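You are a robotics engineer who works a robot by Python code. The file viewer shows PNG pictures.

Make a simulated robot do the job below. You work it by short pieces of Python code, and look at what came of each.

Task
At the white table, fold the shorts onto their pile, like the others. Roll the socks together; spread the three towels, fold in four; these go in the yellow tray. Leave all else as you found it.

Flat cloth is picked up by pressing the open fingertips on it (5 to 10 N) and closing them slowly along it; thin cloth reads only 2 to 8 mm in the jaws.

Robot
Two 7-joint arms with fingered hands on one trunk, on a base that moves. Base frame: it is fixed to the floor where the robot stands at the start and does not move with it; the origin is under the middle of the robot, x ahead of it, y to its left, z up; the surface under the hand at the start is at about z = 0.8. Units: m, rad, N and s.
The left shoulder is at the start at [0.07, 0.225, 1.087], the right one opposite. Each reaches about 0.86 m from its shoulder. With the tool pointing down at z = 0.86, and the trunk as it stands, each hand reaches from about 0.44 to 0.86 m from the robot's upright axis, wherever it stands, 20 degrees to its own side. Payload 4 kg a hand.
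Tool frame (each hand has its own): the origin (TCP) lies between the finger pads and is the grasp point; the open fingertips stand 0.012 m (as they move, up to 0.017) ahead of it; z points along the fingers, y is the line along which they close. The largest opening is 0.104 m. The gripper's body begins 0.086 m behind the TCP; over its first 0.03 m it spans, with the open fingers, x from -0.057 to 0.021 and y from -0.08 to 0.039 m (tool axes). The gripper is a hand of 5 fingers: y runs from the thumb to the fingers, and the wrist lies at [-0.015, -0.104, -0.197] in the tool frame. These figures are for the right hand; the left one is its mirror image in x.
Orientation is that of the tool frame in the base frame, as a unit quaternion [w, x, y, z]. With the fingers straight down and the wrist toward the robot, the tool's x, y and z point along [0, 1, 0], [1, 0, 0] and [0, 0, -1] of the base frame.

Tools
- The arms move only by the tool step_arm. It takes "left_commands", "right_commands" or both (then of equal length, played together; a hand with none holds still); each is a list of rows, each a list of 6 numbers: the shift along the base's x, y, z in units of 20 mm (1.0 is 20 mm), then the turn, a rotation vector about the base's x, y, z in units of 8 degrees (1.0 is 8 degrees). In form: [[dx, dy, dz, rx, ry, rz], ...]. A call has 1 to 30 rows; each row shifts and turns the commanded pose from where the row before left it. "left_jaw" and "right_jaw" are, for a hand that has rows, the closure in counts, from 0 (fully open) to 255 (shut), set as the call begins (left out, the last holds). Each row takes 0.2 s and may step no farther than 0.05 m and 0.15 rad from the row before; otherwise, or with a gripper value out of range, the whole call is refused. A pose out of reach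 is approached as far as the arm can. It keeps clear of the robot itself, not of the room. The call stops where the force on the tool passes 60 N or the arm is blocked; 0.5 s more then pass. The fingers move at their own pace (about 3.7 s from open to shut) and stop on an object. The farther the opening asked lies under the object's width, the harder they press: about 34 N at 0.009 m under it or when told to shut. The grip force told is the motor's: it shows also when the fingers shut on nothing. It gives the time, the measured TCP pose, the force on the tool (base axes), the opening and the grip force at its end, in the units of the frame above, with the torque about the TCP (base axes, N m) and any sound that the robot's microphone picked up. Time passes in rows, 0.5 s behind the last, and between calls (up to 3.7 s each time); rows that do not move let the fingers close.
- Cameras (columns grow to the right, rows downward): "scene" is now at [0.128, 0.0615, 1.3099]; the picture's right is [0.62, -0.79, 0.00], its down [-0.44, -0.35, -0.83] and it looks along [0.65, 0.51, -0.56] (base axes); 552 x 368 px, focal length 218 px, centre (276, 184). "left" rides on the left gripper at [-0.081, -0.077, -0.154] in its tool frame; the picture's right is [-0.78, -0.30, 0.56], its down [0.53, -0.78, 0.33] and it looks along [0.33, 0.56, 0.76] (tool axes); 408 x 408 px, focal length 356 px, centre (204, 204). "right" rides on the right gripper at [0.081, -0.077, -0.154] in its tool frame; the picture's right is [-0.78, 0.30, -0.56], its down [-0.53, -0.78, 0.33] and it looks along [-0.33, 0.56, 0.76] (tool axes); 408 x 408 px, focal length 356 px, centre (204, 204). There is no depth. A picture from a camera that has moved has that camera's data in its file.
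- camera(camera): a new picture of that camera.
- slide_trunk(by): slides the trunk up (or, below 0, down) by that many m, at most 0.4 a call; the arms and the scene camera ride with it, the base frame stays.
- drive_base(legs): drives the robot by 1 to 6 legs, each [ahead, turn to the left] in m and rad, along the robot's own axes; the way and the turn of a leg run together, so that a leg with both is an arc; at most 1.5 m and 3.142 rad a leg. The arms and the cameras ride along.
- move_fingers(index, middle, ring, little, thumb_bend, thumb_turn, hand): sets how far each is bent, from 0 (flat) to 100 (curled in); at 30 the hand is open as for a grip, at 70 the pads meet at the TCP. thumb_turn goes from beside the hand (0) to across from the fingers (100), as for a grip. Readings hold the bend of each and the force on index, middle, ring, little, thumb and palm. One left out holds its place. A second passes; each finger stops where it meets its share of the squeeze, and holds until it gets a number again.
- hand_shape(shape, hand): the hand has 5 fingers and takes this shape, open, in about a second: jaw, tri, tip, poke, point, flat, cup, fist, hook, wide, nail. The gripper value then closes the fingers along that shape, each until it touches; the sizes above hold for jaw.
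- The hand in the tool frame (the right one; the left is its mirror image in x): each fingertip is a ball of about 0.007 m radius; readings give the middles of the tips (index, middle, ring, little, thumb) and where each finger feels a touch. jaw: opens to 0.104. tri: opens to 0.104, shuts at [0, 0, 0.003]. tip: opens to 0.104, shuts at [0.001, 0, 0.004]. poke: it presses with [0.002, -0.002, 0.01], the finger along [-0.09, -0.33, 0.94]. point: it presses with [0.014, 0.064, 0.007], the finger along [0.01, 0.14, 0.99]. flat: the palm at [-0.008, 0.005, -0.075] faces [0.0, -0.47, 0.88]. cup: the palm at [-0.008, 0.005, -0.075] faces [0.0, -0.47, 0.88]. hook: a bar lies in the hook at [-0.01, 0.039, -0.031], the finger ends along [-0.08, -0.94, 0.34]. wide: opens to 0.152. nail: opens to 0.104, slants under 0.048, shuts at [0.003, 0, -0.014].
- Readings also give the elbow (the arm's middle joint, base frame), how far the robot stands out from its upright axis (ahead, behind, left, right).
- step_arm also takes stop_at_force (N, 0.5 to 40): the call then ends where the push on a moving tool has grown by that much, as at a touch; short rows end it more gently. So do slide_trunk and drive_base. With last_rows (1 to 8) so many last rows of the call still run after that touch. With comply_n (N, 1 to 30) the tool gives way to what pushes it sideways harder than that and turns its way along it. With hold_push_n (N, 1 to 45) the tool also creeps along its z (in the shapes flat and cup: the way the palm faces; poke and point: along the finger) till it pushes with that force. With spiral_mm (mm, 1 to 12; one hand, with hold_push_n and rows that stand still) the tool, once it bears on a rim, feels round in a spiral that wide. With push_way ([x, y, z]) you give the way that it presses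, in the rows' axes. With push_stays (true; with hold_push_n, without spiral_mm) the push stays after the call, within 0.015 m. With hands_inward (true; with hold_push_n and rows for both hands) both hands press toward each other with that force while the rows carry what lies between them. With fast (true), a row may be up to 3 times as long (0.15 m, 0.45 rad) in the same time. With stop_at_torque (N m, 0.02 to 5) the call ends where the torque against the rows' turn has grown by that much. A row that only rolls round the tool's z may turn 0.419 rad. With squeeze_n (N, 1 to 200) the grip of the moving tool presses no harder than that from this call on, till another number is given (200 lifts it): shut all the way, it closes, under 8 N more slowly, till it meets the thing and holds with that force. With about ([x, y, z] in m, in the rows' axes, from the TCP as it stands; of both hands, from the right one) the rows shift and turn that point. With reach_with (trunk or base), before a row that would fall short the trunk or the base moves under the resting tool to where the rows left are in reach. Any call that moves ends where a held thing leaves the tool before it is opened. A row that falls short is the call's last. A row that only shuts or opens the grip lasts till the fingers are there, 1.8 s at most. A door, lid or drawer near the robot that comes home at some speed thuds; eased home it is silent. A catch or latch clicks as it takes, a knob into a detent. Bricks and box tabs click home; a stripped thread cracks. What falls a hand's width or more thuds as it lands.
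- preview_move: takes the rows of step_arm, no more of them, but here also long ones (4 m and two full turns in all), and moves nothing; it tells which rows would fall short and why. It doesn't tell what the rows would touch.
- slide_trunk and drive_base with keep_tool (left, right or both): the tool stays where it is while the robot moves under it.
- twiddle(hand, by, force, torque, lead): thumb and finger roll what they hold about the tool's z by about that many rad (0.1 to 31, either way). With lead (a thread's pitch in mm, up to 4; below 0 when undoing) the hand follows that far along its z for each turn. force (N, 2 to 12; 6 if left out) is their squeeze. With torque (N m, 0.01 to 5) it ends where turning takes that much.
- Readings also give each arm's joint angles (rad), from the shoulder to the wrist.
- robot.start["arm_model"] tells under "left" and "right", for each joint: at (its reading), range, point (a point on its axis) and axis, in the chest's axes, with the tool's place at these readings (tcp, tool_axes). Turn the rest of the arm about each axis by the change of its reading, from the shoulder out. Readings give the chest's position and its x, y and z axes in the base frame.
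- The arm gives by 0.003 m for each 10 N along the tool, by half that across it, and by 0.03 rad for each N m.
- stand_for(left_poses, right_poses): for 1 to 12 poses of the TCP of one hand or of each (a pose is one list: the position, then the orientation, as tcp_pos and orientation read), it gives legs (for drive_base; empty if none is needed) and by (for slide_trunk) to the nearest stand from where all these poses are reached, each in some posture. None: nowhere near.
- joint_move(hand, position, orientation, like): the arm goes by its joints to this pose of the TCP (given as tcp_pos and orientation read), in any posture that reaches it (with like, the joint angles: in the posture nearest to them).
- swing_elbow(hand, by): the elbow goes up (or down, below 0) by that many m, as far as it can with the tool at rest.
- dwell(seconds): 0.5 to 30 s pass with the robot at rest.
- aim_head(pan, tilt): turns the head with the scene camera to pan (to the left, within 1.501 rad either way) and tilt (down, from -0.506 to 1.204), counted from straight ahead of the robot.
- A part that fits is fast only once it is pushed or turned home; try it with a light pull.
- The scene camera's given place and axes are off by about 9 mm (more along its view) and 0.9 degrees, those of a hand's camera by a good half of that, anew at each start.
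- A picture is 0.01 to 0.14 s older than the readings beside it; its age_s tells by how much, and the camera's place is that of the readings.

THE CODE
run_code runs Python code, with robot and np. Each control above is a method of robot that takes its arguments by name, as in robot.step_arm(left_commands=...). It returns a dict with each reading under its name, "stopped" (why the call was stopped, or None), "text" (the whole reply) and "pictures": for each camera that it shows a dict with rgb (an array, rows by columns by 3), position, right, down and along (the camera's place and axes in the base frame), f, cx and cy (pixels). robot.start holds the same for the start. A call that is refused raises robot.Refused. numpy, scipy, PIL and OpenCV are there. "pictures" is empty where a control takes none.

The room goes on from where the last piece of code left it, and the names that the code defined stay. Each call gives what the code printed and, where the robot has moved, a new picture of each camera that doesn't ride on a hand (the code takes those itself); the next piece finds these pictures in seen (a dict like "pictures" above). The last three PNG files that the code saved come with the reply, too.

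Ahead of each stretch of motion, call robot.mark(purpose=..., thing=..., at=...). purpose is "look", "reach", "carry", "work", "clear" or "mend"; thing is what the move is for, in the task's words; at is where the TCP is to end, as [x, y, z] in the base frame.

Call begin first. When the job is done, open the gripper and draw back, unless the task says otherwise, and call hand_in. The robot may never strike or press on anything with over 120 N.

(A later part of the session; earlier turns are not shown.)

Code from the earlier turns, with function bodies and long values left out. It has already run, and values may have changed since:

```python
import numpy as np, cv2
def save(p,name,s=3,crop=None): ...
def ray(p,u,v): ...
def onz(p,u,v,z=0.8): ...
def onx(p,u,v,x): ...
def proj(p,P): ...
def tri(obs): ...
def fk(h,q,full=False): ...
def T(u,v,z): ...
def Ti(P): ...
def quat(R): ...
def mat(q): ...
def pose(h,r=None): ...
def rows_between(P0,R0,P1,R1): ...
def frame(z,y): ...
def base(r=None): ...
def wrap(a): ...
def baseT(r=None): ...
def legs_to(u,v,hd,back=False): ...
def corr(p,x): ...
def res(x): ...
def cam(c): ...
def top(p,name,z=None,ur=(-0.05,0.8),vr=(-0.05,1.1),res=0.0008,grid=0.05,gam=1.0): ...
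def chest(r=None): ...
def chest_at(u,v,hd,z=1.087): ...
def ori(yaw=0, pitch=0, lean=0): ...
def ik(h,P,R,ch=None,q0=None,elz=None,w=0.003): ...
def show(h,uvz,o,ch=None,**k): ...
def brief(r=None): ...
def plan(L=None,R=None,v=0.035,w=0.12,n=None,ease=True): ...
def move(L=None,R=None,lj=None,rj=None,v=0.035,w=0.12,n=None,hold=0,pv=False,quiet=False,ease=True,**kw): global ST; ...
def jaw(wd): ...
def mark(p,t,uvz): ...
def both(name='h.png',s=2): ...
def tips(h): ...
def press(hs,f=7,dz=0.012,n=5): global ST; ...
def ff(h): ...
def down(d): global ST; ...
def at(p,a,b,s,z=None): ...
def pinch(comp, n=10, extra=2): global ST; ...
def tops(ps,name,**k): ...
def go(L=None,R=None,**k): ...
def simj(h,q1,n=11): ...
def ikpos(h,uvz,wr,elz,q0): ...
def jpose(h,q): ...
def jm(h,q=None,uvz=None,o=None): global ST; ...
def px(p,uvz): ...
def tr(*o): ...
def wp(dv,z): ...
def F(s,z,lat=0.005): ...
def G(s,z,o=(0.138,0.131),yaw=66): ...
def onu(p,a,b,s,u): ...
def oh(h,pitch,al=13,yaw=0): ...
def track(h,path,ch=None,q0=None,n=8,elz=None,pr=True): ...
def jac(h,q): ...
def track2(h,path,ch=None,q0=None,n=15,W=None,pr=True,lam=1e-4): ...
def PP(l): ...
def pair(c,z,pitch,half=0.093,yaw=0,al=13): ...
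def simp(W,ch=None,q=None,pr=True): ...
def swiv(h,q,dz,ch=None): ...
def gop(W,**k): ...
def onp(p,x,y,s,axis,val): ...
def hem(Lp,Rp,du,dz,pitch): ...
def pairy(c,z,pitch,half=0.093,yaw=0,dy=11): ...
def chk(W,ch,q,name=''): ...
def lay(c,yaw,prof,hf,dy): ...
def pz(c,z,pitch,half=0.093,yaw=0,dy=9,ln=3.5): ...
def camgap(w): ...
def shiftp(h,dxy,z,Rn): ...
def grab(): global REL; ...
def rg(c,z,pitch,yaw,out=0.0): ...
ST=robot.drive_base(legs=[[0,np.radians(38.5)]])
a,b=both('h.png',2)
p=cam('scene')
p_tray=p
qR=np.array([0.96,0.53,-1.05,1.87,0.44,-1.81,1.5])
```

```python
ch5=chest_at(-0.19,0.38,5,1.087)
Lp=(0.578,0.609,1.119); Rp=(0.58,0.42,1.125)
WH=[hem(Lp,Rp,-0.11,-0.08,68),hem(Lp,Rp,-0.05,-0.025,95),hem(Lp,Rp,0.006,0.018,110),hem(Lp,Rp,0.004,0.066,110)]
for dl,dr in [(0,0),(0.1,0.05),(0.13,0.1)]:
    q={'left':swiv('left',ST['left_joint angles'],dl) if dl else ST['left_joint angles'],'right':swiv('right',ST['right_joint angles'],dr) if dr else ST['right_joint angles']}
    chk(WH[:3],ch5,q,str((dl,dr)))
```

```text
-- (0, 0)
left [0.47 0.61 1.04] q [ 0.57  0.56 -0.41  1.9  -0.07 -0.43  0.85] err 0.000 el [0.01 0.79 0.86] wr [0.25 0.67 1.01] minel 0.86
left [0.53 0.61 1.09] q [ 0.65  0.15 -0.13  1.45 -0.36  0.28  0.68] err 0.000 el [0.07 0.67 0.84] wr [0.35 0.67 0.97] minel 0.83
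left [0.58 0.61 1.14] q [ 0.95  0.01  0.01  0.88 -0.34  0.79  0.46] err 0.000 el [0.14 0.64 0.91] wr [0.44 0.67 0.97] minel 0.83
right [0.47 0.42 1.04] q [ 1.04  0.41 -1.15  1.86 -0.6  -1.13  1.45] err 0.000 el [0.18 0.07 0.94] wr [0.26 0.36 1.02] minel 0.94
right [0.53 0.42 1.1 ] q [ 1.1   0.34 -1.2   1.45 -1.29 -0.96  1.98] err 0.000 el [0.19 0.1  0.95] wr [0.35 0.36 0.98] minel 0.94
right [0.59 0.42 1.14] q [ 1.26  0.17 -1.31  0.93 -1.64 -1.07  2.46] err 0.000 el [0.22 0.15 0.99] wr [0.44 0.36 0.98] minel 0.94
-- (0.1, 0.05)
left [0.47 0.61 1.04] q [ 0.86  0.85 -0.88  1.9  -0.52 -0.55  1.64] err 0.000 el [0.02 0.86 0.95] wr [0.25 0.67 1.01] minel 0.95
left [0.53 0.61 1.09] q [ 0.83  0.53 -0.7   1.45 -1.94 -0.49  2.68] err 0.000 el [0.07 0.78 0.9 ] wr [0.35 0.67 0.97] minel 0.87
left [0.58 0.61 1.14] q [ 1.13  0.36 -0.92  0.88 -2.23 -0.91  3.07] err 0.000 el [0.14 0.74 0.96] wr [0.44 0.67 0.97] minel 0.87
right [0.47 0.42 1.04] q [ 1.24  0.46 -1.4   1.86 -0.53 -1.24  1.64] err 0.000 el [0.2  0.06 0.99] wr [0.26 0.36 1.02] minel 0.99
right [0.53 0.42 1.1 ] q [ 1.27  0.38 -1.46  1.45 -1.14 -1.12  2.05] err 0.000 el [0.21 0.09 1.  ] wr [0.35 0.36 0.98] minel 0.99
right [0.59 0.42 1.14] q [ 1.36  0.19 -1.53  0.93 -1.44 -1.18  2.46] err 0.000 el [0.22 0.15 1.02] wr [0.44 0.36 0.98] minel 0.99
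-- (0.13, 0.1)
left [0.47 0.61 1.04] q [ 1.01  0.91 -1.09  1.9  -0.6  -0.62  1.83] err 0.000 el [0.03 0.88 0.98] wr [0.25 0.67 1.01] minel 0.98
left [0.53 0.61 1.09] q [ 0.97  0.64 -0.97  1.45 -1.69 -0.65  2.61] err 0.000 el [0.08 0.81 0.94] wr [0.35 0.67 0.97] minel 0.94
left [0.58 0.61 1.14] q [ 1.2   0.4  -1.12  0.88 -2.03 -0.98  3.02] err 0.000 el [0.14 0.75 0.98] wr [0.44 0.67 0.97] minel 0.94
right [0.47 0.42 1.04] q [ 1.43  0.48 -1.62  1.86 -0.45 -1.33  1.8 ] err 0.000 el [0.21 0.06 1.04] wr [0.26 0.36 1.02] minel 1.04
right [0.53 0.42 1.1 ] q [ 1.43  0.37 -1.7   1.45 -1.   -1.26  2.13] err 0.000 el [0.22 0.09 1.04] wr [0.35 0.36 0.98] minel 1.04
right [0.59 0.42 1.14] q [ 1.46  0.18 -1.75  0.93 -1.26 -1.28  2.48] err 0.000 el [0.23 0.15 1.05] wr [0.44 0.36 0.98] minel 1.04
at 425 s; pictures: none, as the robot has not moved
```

```python
q={'left':swiv('left',ST['left_joint angles'],0.19),'right':swiv('right',ST['right_joint angles'],0.10)}; print({k:x.round(2) for k,x in q.items()})
ch5=chest_at(-0.19,0.40,4,1.087)
q=chk(WH[:3],ch5,q,'hem')
vs=0.36; hf=0.096
q=simp([pair((0.51,0.51),1.175,96,hf),pair((0.39,0.47),1.25,72,hf),pair((0.26,0.41),1.305,50,hf),pair((0.545,vs),1.312,50,hf),pair((0.43,vs),1.195,50,hf)],ch5,q,pr=False)
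ch6=chest_at(-0.43,0.385,0,1.087)
q=chk([pair((0.43,vs),1.195,50,hf),pair((0.06,vs),0.826,54,hf),pair((0.028,vs),0.868,55,hf),pairy((0.17,vs),0.91,18,0.1),pz((0.272,vs),0.81,0,0.1,0,6,3),pz((0.39,vs+0.03),1.06,44,0.1,13,6,3),pz((0.16,vs-0.025),0.826,51,0.1,13,6,3),pairy((0.19,vs),0.94,12,0.115,6,9)],ch6,q,'lay/fold')
ch7=chest_at(-0.21,0.72,-35,1.087)
q=chk([pz((0.27,vs),0.81,0,0.088,-77),pz((0.275,vs),0.9,4,0.088,-75),pz((0.29,vs+0.02),0.985,16,0.088,-60)],ch7,q,'pick2')
```

```text
{'left': array([ 1.93,  0.84, -2.03,  1.73,  0.84, -0.56,  1.17]), 'right': array([ 1.56,  0.4 , -1.51,  1.7 ,  0.54, -1.3 ,  1.35])}
-- hem
left [0.47 0.61 1.04] q [ 1.32  0.95 -1.49  1.93 -0.64 -0.79  2.04] err 0.000 el [0.05 0.9  1.04] wr [0.25 0.67 1.01] minel 1.04
left [0.53 0.61 1.09] q [ 1.24  0.72 -1.42  1.48 -1.39 -0.91  2.55] err 0.000 el [0.1  0.85 1.01] wr [0.35 0.67 0.97] minel 1.01
left [0.58 0.61 1.14] q [ 1.34  0.44 -1.47  0.93 -1.69 -1.11  2.91] err 0.000 el [0.15 0.77 1.02] wr [0.44 0.67 0.97] minel 1.01
right [0.47 0.42 1.04] q [ 1.42  0.51 -1.6   1.88 -0.46 -1.29  1.8 ] err 0.000 el [0.2  0.06 1.04] wr [0.26 0.36 1.02] minel 1.04
right [0.53 0.42 1.1 ] q [ 1.41  0.4  -1.67  1.47 -1.03 -1.23  2.15] err 0.000 el [0.21 0.09 1.04] wr [0.35 0.36 0.98] minel 1.04
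right [0.59 0.42 1.14] q [ 1.45  0.21 -1.72  0.95 -1.29 -1.26  2.5 ] err 0.000 el [0.22 0.15 1.04] wr [0.44 0.36 0.98] minel 1.04
-- lay/fold
left [0.43 0.46 1.2 ] q [ 1.81  0.23 -1.54  0.8   0.66 -0.48  1.13] err 0.000 el [-0.04  0.67  1.17] wr [0.22 0.51 1.24] minel 1.16
left [0.06 0.46 0.83] q [ 0.93  0.73 -1.8   2.2  -0.85 -1.44  1.91] err 0.000 el [-0.16  0.82  0.93] wr [-0.15  0.51  0.85] minel 0.93
left [0.03 0.46 0.87] q [ 0.94  0.75 -1.8   2.37 -0.85 -1.53  1.79] err 0.000 el [-0.16  0.82  0.93] wr [-0.19  0.51  0.89] minel 0.93
left [0.17 0.46 0.91] q [ 1.46  0.63 -1.5   1.95  0.58 -1.27  1.23] err 0.000 el [-0.08  0.79  1.06] wr [0.01 0.49 1.07] minel 0.93
left [0.27 0.46 0.81] q [ 1.38  0.38 -1.5   1.21  0.95 -1.02  0.89] err 0.000 el [-0.05  0.71  1.03] wr [0.17 0.5  1.01] minel 0.93
left [0.37 0.49 1.06] q [ 1.6   0.37 -1.49  1.29  0.25 -1.08  1.33] err 0.000 el [-0.05  0.71  1.1 ] wr [0.16 0.48 1.13] minel 0.93
left [0.14 0.43 0.83] q [ 1.14  0.39 -1.82  1.92 -0.45 -1.74  1.77] err 0.000 el [-0.08  0.72  0.95] wr [-0.08  0.42  0.87] minel 0.93
left [0.18 0.47 0.94] q [ 1.49  0.59 -1.4   1.86  0.74 -1.43  1.2 ] err 0.000 el [-0.08  0.78  1.07] wr [0.04 0.49 1.11] minel 0.93
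right [0.43 0.26 1.2 ] q [ 1.72  0.33 -1.32  0.85  0.68 -0.5   0.9 ] err 0.000 el [-0.05  0.07  1.14] wr [0.22 0.21 1.24] minel 1.12
right [0.06 0.26 0.83] q [ 0.59  0.91 -1.42  2.24 -0.95 -1.17  1.86] err 0.000 el [-0.24 -0.09  0.91] wr [-0.15  0.21  0.85] minel 0.91
right [0.03 0.26 0.87] q [ 0.58  0.96 -1.42  2.41 -0.93 -1.25  1.75] err 0.000 el [-0.24 -0.1   0.92] wr [-0.19  0.21  0.89] minel 0.91
right [0.17 0.26 0.91] q [ 1.25  0.75 -1.25  2.    0.56 -1.28  1.03] err 0.000 el [-0.12 -0.05  1.01] wr [0.01 0.23 1.07] minel 0.91
right [0.27 0.26 0.81] q [ 1.25  0.47 -1.27  1.26  0.87 -1.09  0.74] err 0.000 el [-0.07  0.03  1.  ] wr [0.17 0.22 1.01] minel 0.91
right [0.41 0.29 1.06] q [ 1.46  0.36 -1.16  1.    0.72 -0.48  0.51] err 0.000 el [-0.05  0.06  1.06] wr [0.22 0.21 1.13] minel 0.91
right [0.18 0.24 0.83] q [ 0.33  0.69 -0.67  1.91 -0.43 -0.43  1.11] err 0.000 el [-0.26 -0.04  0.84] wr [-0.02  0.15  0.87] minel 0.84
right [0.2  0.25 0.94] q [ 1.18  0.66 -0.96  1.8   0.76 -1.33  0.67] err 0.000 el [-0.11 -0.03  0.99] wr [0.07 0.2  1.11] minel 0.84
-- pick2
left [0.36 0.38 0.81] q [ 1.33  0.41 -1.39  1.17  1.51 -0.93 -0.19] err 0.000 el [0.29 0.78 1.02] wr [0.38 0.49 1.01] minel 1.02
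left [0.36 0.38 0.9 ] q [ 1.44  0.48 -1.35  1.29  1.52 -0.99 -0.08] err 0.000 el [0.3  0.8  1.05] wr [0.37 0.5  1.09] minel 1.02
left [0.37 0.42 0.98] q [ 1.52  0.71 -1.32  1.67  1.22 -0.93  0.43] err 0.000 el [0.31 0.88 1.08] wr [0.33 0.57 1.15] minel 1.02
right [0.18 0.34 0.81] q [ 0.94  0.36 -1.09  1.86  0.35 -1.95  1.6 ] err 0.000 el [-0.13  0.26  0.91] wr [0.12 0.43 1.01] minel 0.91
right [0.19 0.34 0.9 ] q [ 1.11  0.33 -1.03  1.9   0.41 -2.1   1.51] err 0.000 el [-0.1   0.26  0.95] wr [0.12 0.43 1.09] minel 0.91
right [0.21 0.34 0.98] q [ 1.28  0.35 -1.05  1.95  0.42 -1.99  1.29] err 0.000 el [-0.09  0.24  1.01] wr [0.1  0.44 1.15] minel 0.91
at 425 s; pictures: none, as the robot has not moved
```

```python
mark('reach','towels',(0.58,0.609,1.145))
ST=robot.swing_elbow(hand='left',by=0.19); ST=robot.swing_elbow(hand='right',by=0.13); brief()
lg=legs_to(-0.19,0.42,3); print(lg)
ST=robot.drive_base(legs=lg); brief()
p=cam('scene'); save(p,'s.png',2); a,b=both('h.png',2)
```

```text
t 428.0 stopped None base [-0.217  0.693  5.685] chest z 1.0859
  left tcp [0.4399 0.9422 0.9649] F [ 0.  -0.8  0.4] w 0.0298 gf 0.2 ff [0.0, 0.1, 0.0, 0.0, 0.0, 0.0] el [0.03 1.18 1.16] q [ 1.92  0.84 -2.    1.73  0.86 -0.58  1.14]
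  right tcp [0.4408 0.7463 0.9651] F [-1.6 -0.2  1.5] w 0.0288 gf 0.1 ff [0.1, 0.0, 0.0, 0.0, 0.0, 0.0] el [0.2  0.4  1.11] q [ 1.67  0.39 -1.65  1.69  0.61 -1.24  1.44]
[[0, -1.5730834318152869], [0.27449504929037744, 0], [0, 1.5262176583296014]]
t 438.1 stopped None base [-0.198  0.421  3.68 ] chest z 1.0846
  left tcp [0.4696 0.6449 0.9646] F [-0.7 -0.8  1.5] w 0.0298 gf 0.0 ff [0.0, 0.0, 0.0, 0.0, 0.0, 0.0] el [0.07 0.89 1.15] q [ 1.91  0.83 -2.    1.7   0.88 -0.56  1.12]
  right tcp [0.463  0.4492 0.9645] F [-0.1  0.8  1.7] w 0.0288 gf 0.0 ff [0.0, 0.0, 0.1, 0.0, 0.0, 0.0] el [0.21 0.12 1.11] q [ 1.66  0.39 -1.64  1.66  0.61 -1.22  1.42]
at 438 s; pictures: scene, s.png, h.png
```

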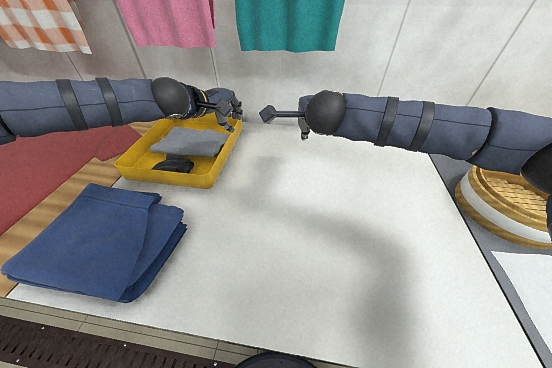

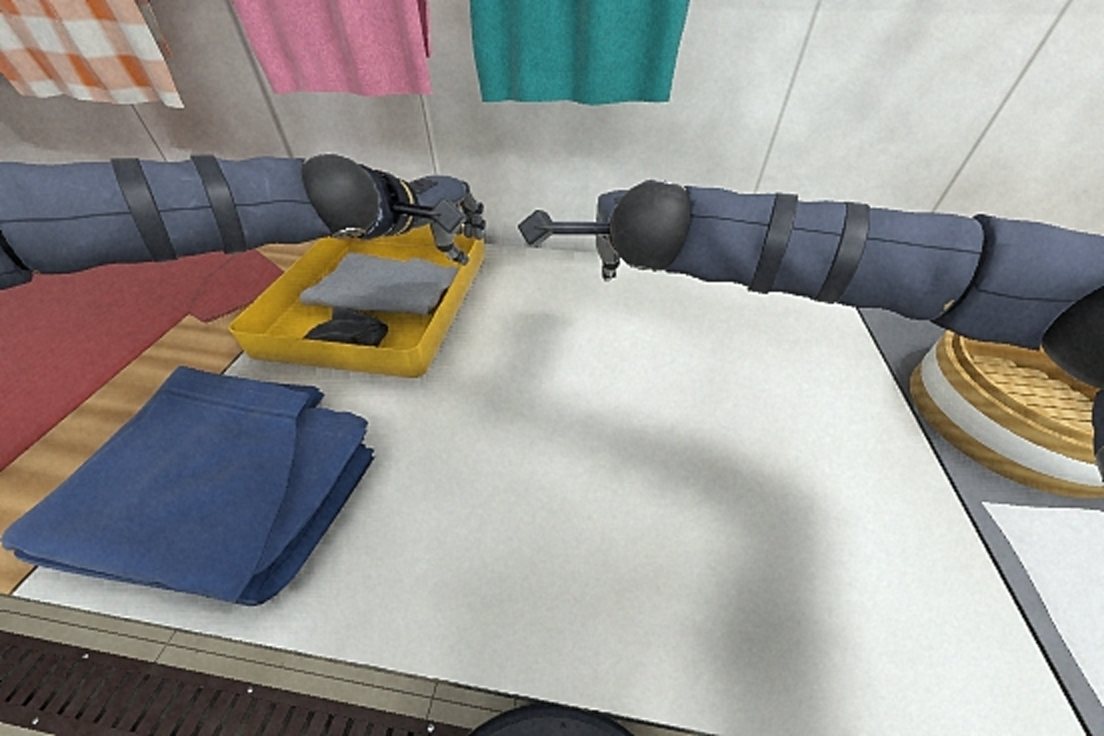

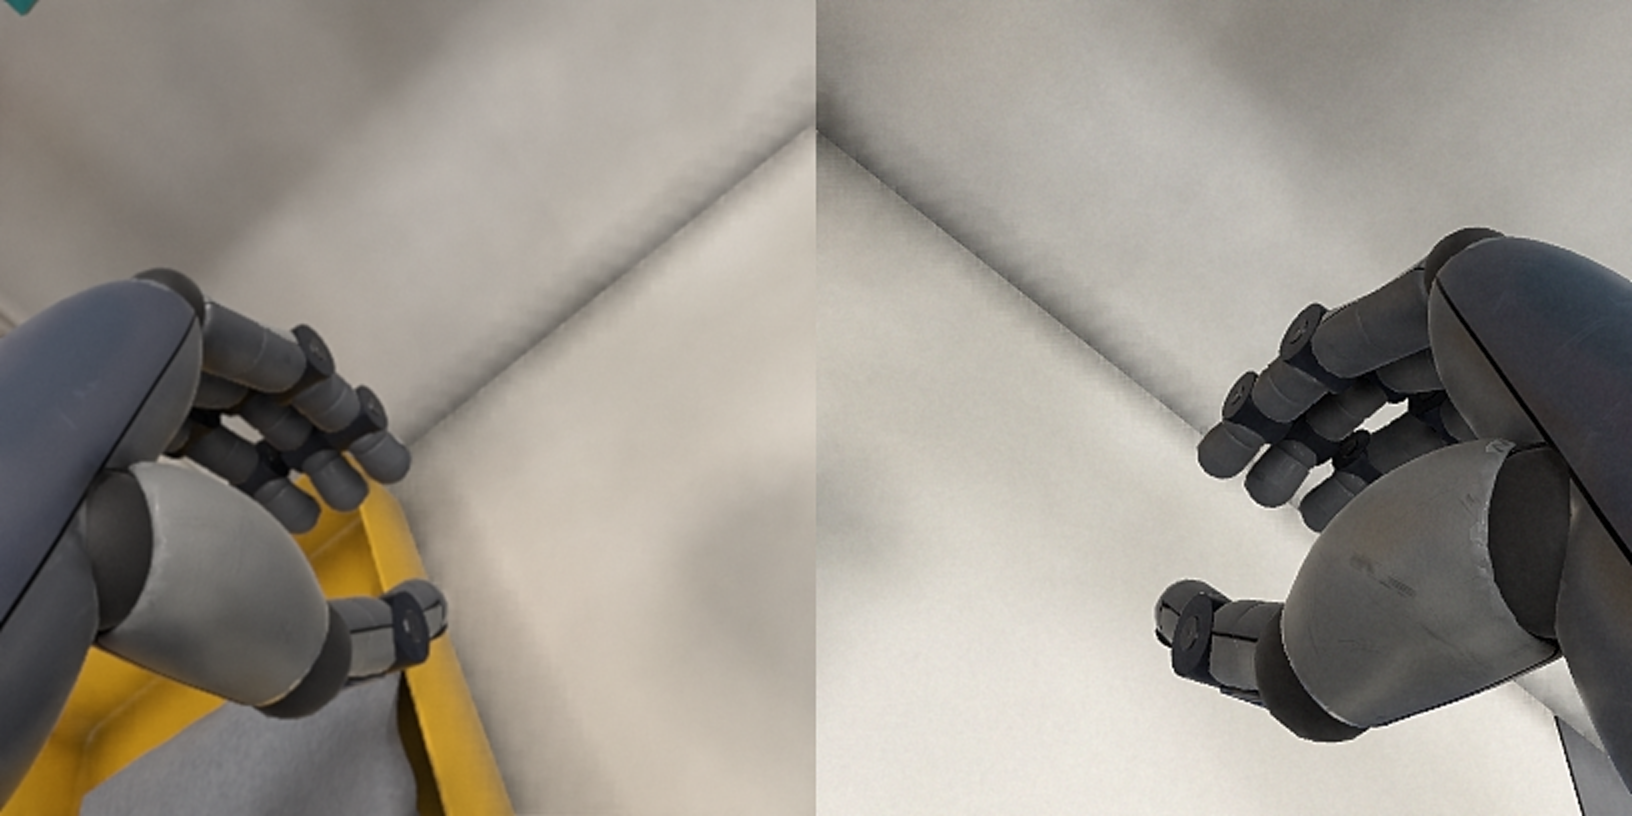

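```python
save(p,'s.png',5,(110,0,390,80))
print('teal L',tr((p_tray,1125+665,269,5),(p,483,101,2),(a,22,14,2)),'teal R',tr((p_tray,1125+1204,278,5),(p,668,101,2)))
print('pink L',tr((p_tray,1125+86,238,5),(p,275,93,2)),'pink R',tr((p_tray,1125+532,249,5),(p,431,94,2)))
```

```text
teal L (array([0.583, 0.637, 1.116]), np.float64(1.2)) teal R (array([0.571, 0.397, 1.129]), np.float64(0.1))
pink L (array([0.588, 0.947, 1.113]), np.float64(0.2)) pink R (array([0.571, 0.705, 1.125]), np.float64(0.1))
at 438 s; pictures: s.png
```

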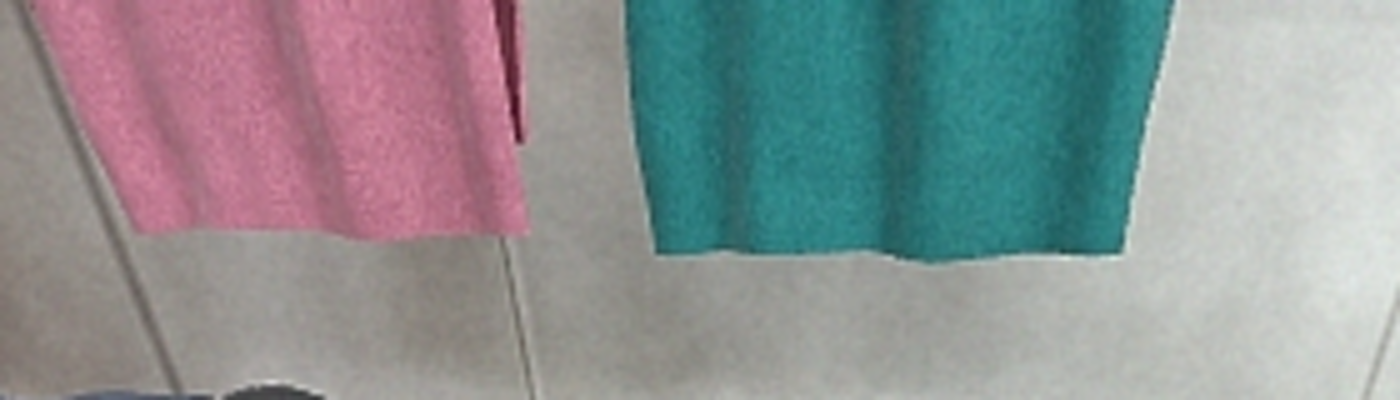

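```python
Lp=(0.584,0.610,1.117); Rp=(0.577,0.423,1.125)
WH=[hem(Lp,Rp,-0.105,-0.085,66),hem(Lp,Rp,-0.05,-0.028,94),hem(Lp,Rp,0.005,0.016,108),hem(Lp,Rp,0.003,0.062,108)]
simp(WH)
gop(WH,v=0.025,w=0.11,lj=jaw(0.095),rj=jaw(0.095))
a,b=both('h.png',2)
```

```text
left [0.48 0.61 1.03] q [ 1.3   0.87 -1.46  1.85 -0.57 -0.77  1.97] err 0.000 el [0.06 0.9  1.03] wr [0.26 0.67 1.01] minel 1.03
left [0.53 0.61 1.09] q [ 1.22  0.65 -1.38  1.41 -1.4  -0.88  2.53] err 0.000 el [0.1  0.85 1.  ] wr [0.35 0.67 0.97] minel 1.00
left [0.59 0.61 1.13] q [ 1.33  0.38 -1.45  0.85 -1.69 -1.07  2.91] err 0.000 el [0.15 0.77 1.02] wr [0.44 0.67 0.98] minel 1.00
left [0.59 0.61 1.18] q [ 1.39  0.41 -1.42  0.93 -1.65 -0.99  2.87] err 0.000 el [0.15 0.78 1.03] wr [0.44 0.67 1.02] minel 1.00
right [0.47 0.42 1.04] q [ 1.51  0.54 -1.71  1.86 -0.39 -1.25  1.9 ] err 0.000 el [0.18 0.07 1.07] wr [0.26 0.36 1.02] minel 1.07
right [0.53 0.42 1.1 ] q [ 1.47  0.42 -1.77  1.46 -0.97 -1.25  2.22] err 0.000 el [0.2  0.1  1.05] wr [0.35 0.36 0.98] minel 1.05
right [0.58 0.42 1.14] q [ 1.49  0.23 -1.8   0.96 -1.2  -1.26  2.54] err 0.000 el [0.21 0.16 1.06] wr [0.43 0.36 0.98] minel 1.05
right [0.58 0.42 1.19] q [ 1.56  0.26 -1.77  1.02 -1.16 -1.2   2.49] err 0.000 el [0.21 0.16 1.08] wr [0.43 0.36 1.03] minel 1.05
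t 442.7 stopped None base [-0.198  0.421  3.68 ] chest z 1.0864
  left tcp [0.588  0.6108 1.1784] F [-1.8 -0.2  2.8] w 0.0949 gf 0.1 ff [0.1, 0.0, 0.0, 0.0, 0.0, 0.1] el [0.16 0.78 1.03] q [ 1.39  0.41 -1.43  0.92 -1.65 -0.99  2.88]
  right tcp [0.5805 0.4241 1.1866] F [-0.7  4.   2.1] w 0.0945 gf 0.0 ff [0.1, 0.1, 0.0, 0.1, 0.1, 0.0] el [0.22 0.16 1.08] q [ 1.55  0.26 -1.76  1.02 -1.17 -1.2   2.49]
  >> left joints allow a turn about the tool's z of: [2.618, -5.411]
  >> right joints allow a turn about the tool's z of: [2.618, -2.269]
at 444 s; pictures: scene, h.png
```

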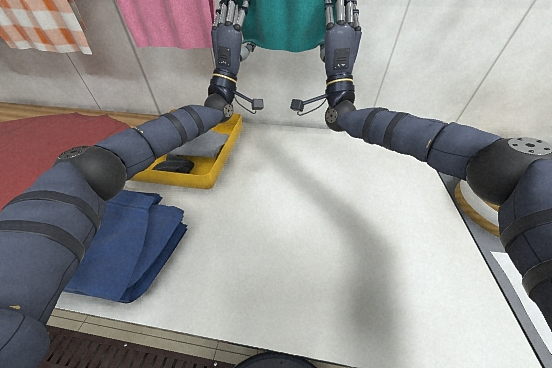

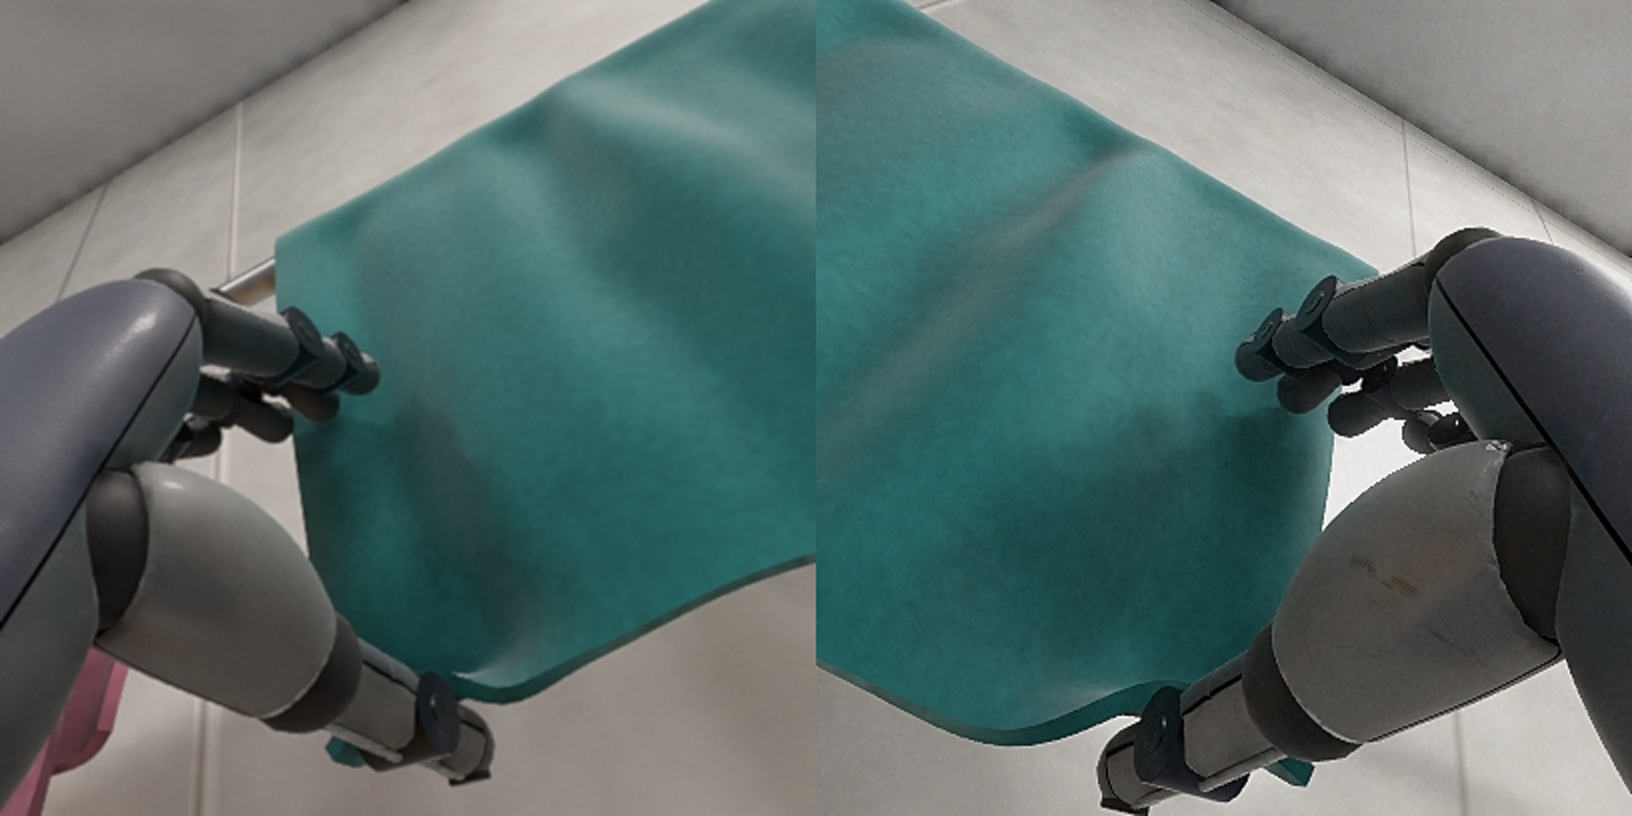

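```python
gop([hem(Lp,Rp,0.004,0.025,108)],lj=255,rj=255,n=14,ease=False,hold=3)
a,b=both('h.png',2)
```

```text
t 447.5 stopped None base [-0.198  0.421  3.68 ] chest z 1.0864
  left tcp [0.5877 0.6092 1.1424] F [-0.2 -1.2  3.4] w 0.0 gf 17.6 ff [0.0, 0.0, 0.1, 0.1, 0.0, 0.1] el [0.16 0.78 1.01] q [ 1.34  0.39 -1.44  0.88 -1.68 -1.05  2.89]
  right tcp [0.5804 0.423  1.1511] F [-0.3  6.8  3.7] w 0.0 gf 33.6 ff [0.0, 0.1, 0.0, 0.1, 0.1, 0.1] el [0.22 0.16 1.06] q [ 1.49  0.24 -1.77  0.98 -1.22 -1.24  2.52]
  >> left joints allow a turn about the tool's z of: [4.712, -5.411]
  >> right joints allow a turn about the tool's z of: [2.618, -2.269]
at 448 s; pictures: scene, h.png
```

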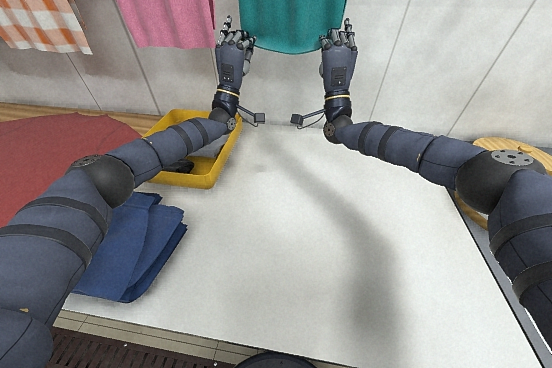

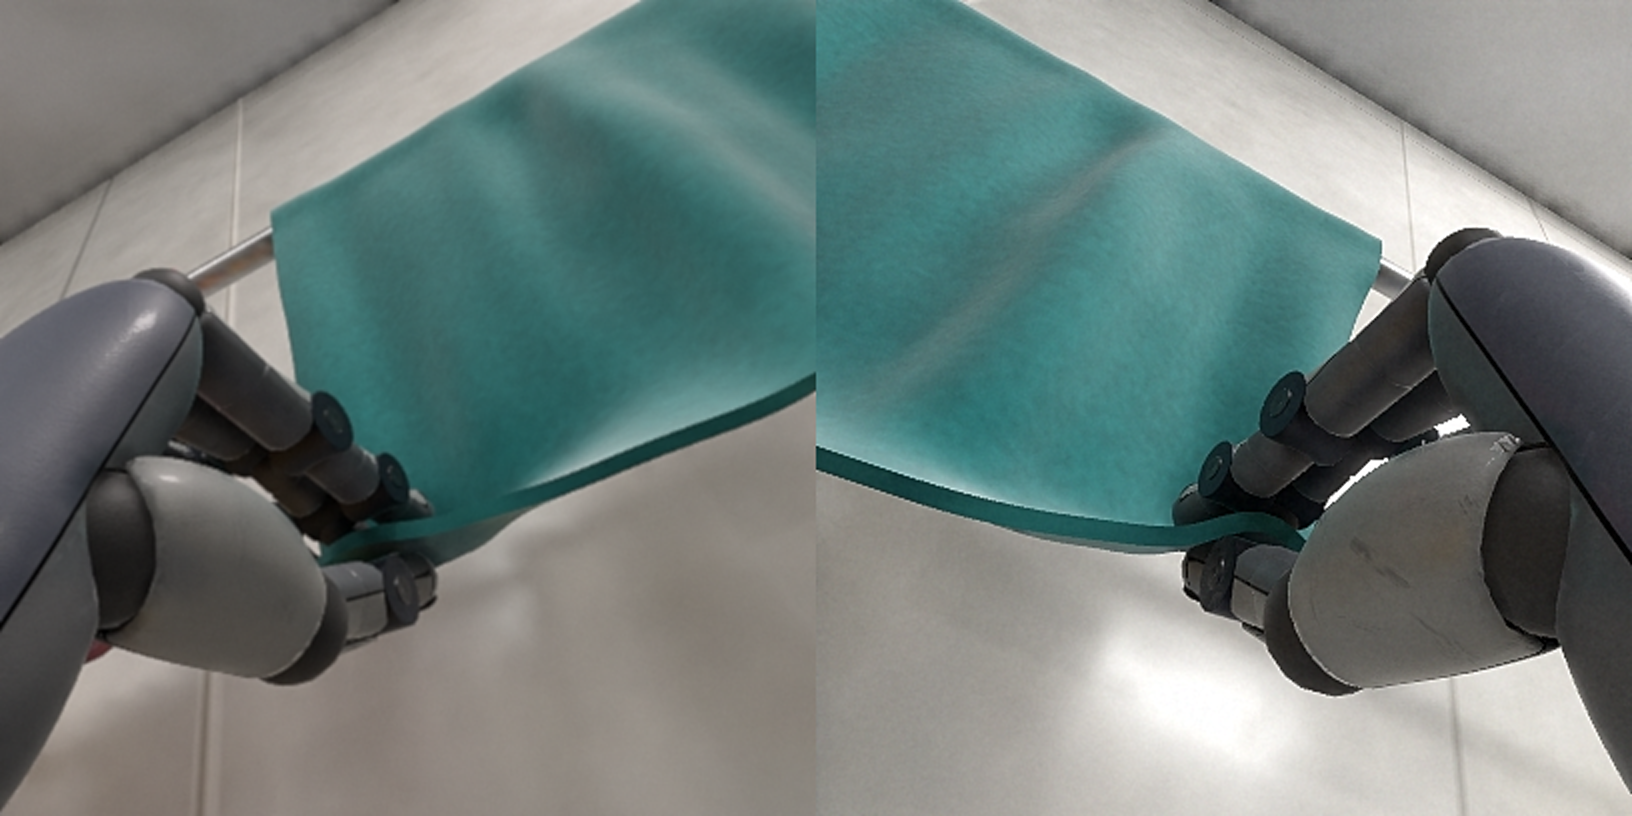

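```python
mark('carry','towels',(0.26,0.54,1.305))
hf=0.097
gop([pair((0.51,0.513),1.178,95,0.0955),pair((0.39,0.49),1.25,72,hf),pair((0.26,0.44),1.307,50,hf)],v=0.025,w=0.1,hold=3)
a,b=both('h.png',2); p=cam('scene'); save(p,'s.png',2)
```

```text
t 453.7 stopped None base [-0.198  0.421  3.68 ] chest z 1.0846
  left tcp [0.26   0.5368 1.3065] F [-1.7 -1.6  2.6] w 0.0 gf 33.9 ff [0.1, 0.0, 0.0, 0.0, 0.0, 0.0] el [0.04 0.89 1.23] q [ 2.21  0.81 -1.24  2.18  0.97 -1.38  1.38]
  right tcp [0.2602 0.3434 1.3071] F [1.  2.9 1.8] w 0.0 gf 34.4 ff [0.0, 0.0, 0.0, 0.0, 0.0, 0.1] el [ 0.1  -0.    1.24] q [ 2.2   0.77 -1.18  2.22  0.95 -1.58  1.41]
  >> left joints allow a turn about the tool's z of: [4.014, -2.094]
  >> right joints allow a turn about the tool's z of: [1.745, -4.189]
at 456 s; pictures: scene, h.png, s.png
```

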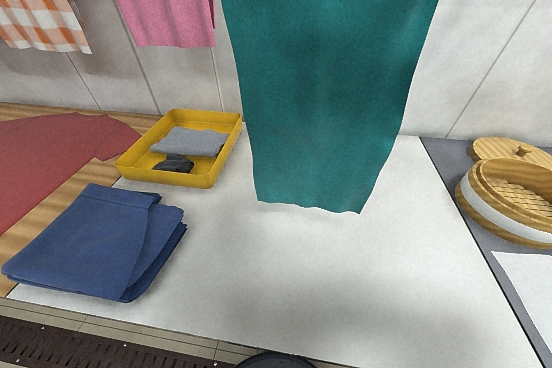

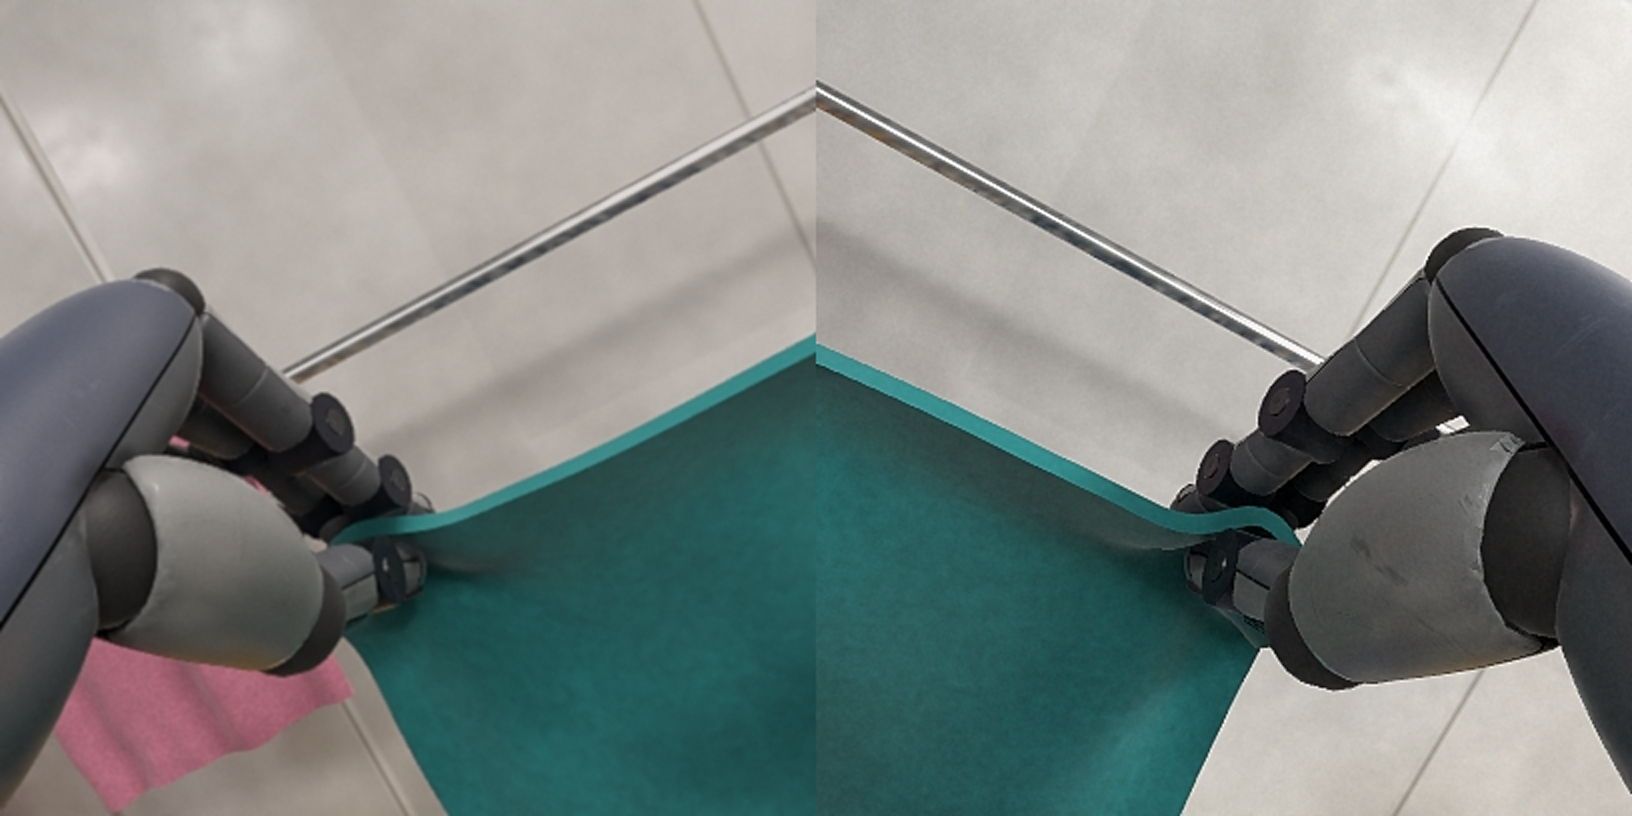

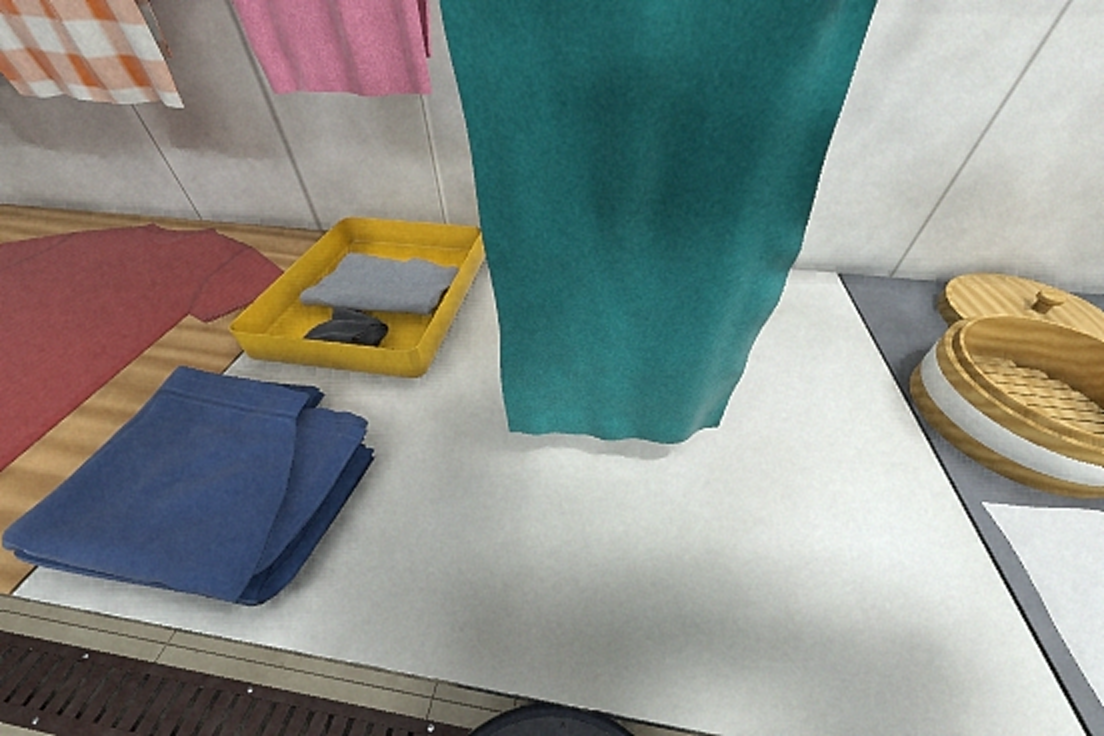

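```python
vs=0.345; hf=0.097
mark('work','towels',(0.45,vs+hf,1.175))
gop([pair((0.44,0.37),1.305,50,hf),pair((0.55,vs),1.285,50,hf)],v=0.024,hold=3,quiet=True)
p0=cam('scene'); save(p0,'s0.png',2)
gop([pair((0.542,vs),1.258,50,hf),pair((0.50,vs),1.221,50,hf),pair((0.45,vs),1.173,50,hf)],v=0.02)
p=cam('scene'); save(p,'s.png',2)
```

```text
t 463.7 stopped None base [-0.198  0.421  3.68 ] chest z 1.0848
  left tcp [0.4498 0.4421 1.1729] F [-1.  -2.4  1.9] w 0.0 gf 33.8 ff [0.0, 0.1, 0.1, 0.0, 0.1, 0.1] el [0.15 0.79 1.16] q [ 1.82  0.44 -1.48  1.78  0.39 -1.15  1.54]
  right tcp [0.45   0.2481 1.1733] F [2.3 4.3 1. ] w 0.0 gf 33.9 ff [0.0, 0.0, 0.0, 0.0, 0.0, 0.1] el [ 0.09 -0.06  1.11] q [ 1.7   1.03 -1.32  2.    0.51 -0.95  1.31]
  >> left joints allow a turn about the tool's z of: [1.222, -2.094]
  >> right joints allow a turn about the tool's z of: [2.094, -0.524]
at 464 s; pictures: scene, s0.png, s.png
```

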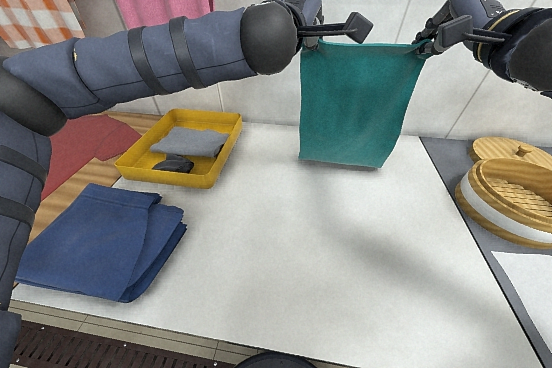

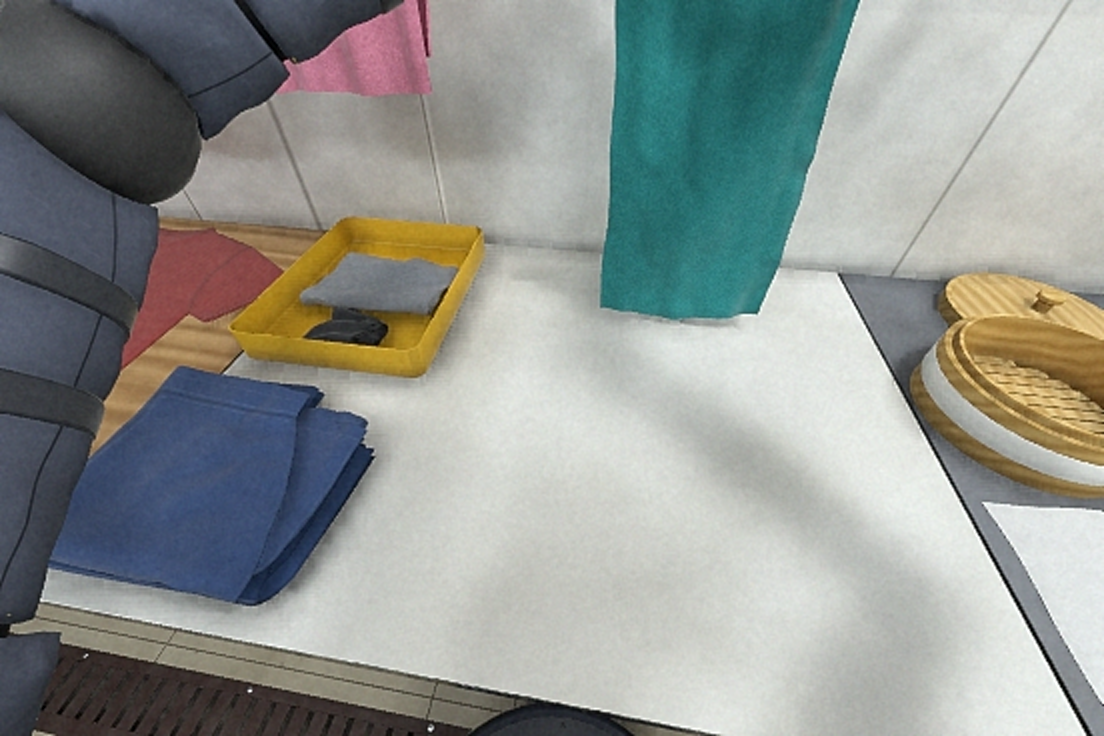

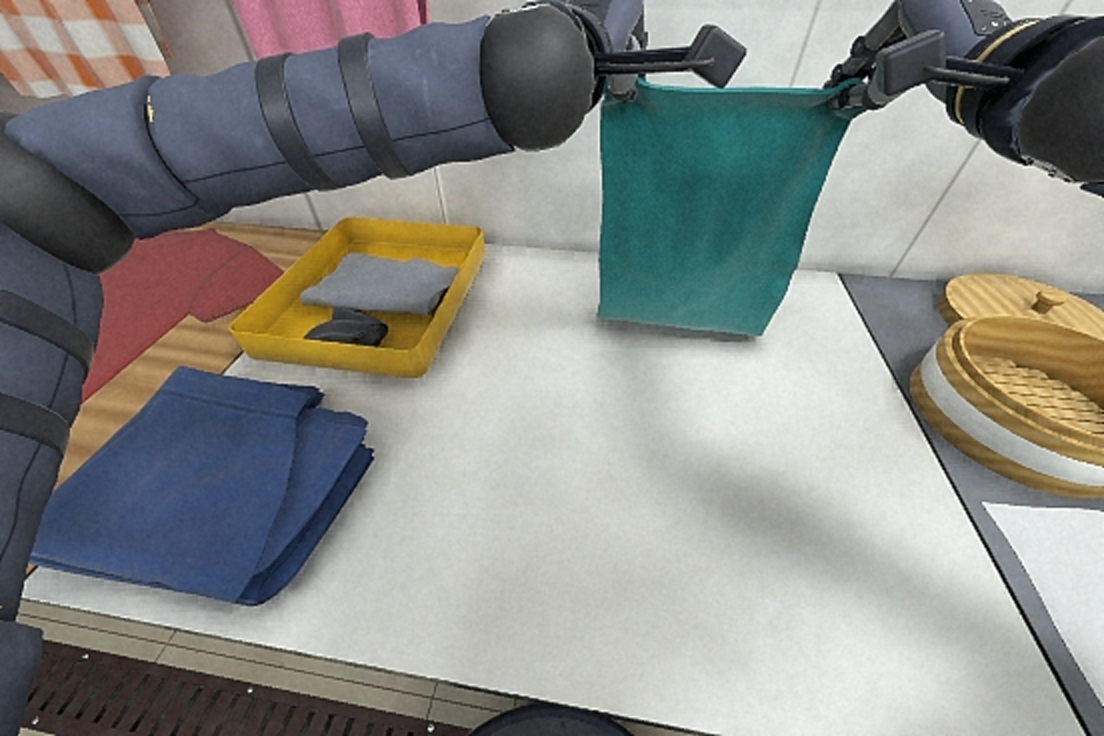

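```python
ST=robot.drive_base(legs=[[-0.228,-0.08]],keep_tool='both'); brief()
mark('work','towels',(0.165,vs+hf,0.887))
gop([pair((0.29,vs),1.013,50,hf),pair((0.165,vs),0.886,50,hf)],v=0.03)
a,b=both('h.png',2); p=cam('scene'); top(p,'t.png',z=0.805,ur=(-0.05,0.65),vr=(0.1,0.6),res=0.001)
```

```text
t 471.0 stopped None base [-0.419  0.417 -1.19 ] chest z 1.0843
  left tcp [0.4564 0.4376 1.1719] F [-1.4 -2.1  3.1] w 0.0 gf 33.4 ff [0.1, 0.0, 0.0, 0.0, 0.0, 0.0] el [-0.02  0.66  1.15] q [ 1.78  0.14 -1.52  0.73  0.55 -0.5   1.2 ]
  right tcp [0.4549 0.2439 1.1729] F [0.8 1.9 0.8] w 0.0 gf 33.9 ff [0.0, 0.0, 0.1, 0.1, 0.0, 0.0] el [-0.05  0.08  1.15] q [ 1.77  0.38 -1.49  0.81  0.86 -0.36  0.87]
t 475.7 stopped None base [-0.419  0.417 -1.19 ] chest z 1.0836
  left tcp [0.1614 0.4427 0.8875] F [-1.1 -2.2  2.2] w 0.0 gf 34.6 ff [0.0, 0.1, 0.0, 0.0, 0.0, 0.0] el [-0.08  0.81  0.97] q [ 1.16  0.62 -1.65  2.1  -0.44 -1.36  1.81]
  right tcp [0.1611 0.2487 0.8877] F [0.2 2.7 2.4] w 0.0 gf 33.5 ff [0.1, 0.0, 0.0, 0.0, 0.1, 0.0] el [-0.21 -0.08  0.95] q [ 0.83  0.99 -1.26  2.18 -0.49 -0.94  1.74]
  >> left joints allow a turn about the tool's z of: [4.363, -1.745]
  >> right joints allow a turn about the tool's z of: [2.094, -5.411]
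at 476 s; pictures: scene, h.png, t.png
```

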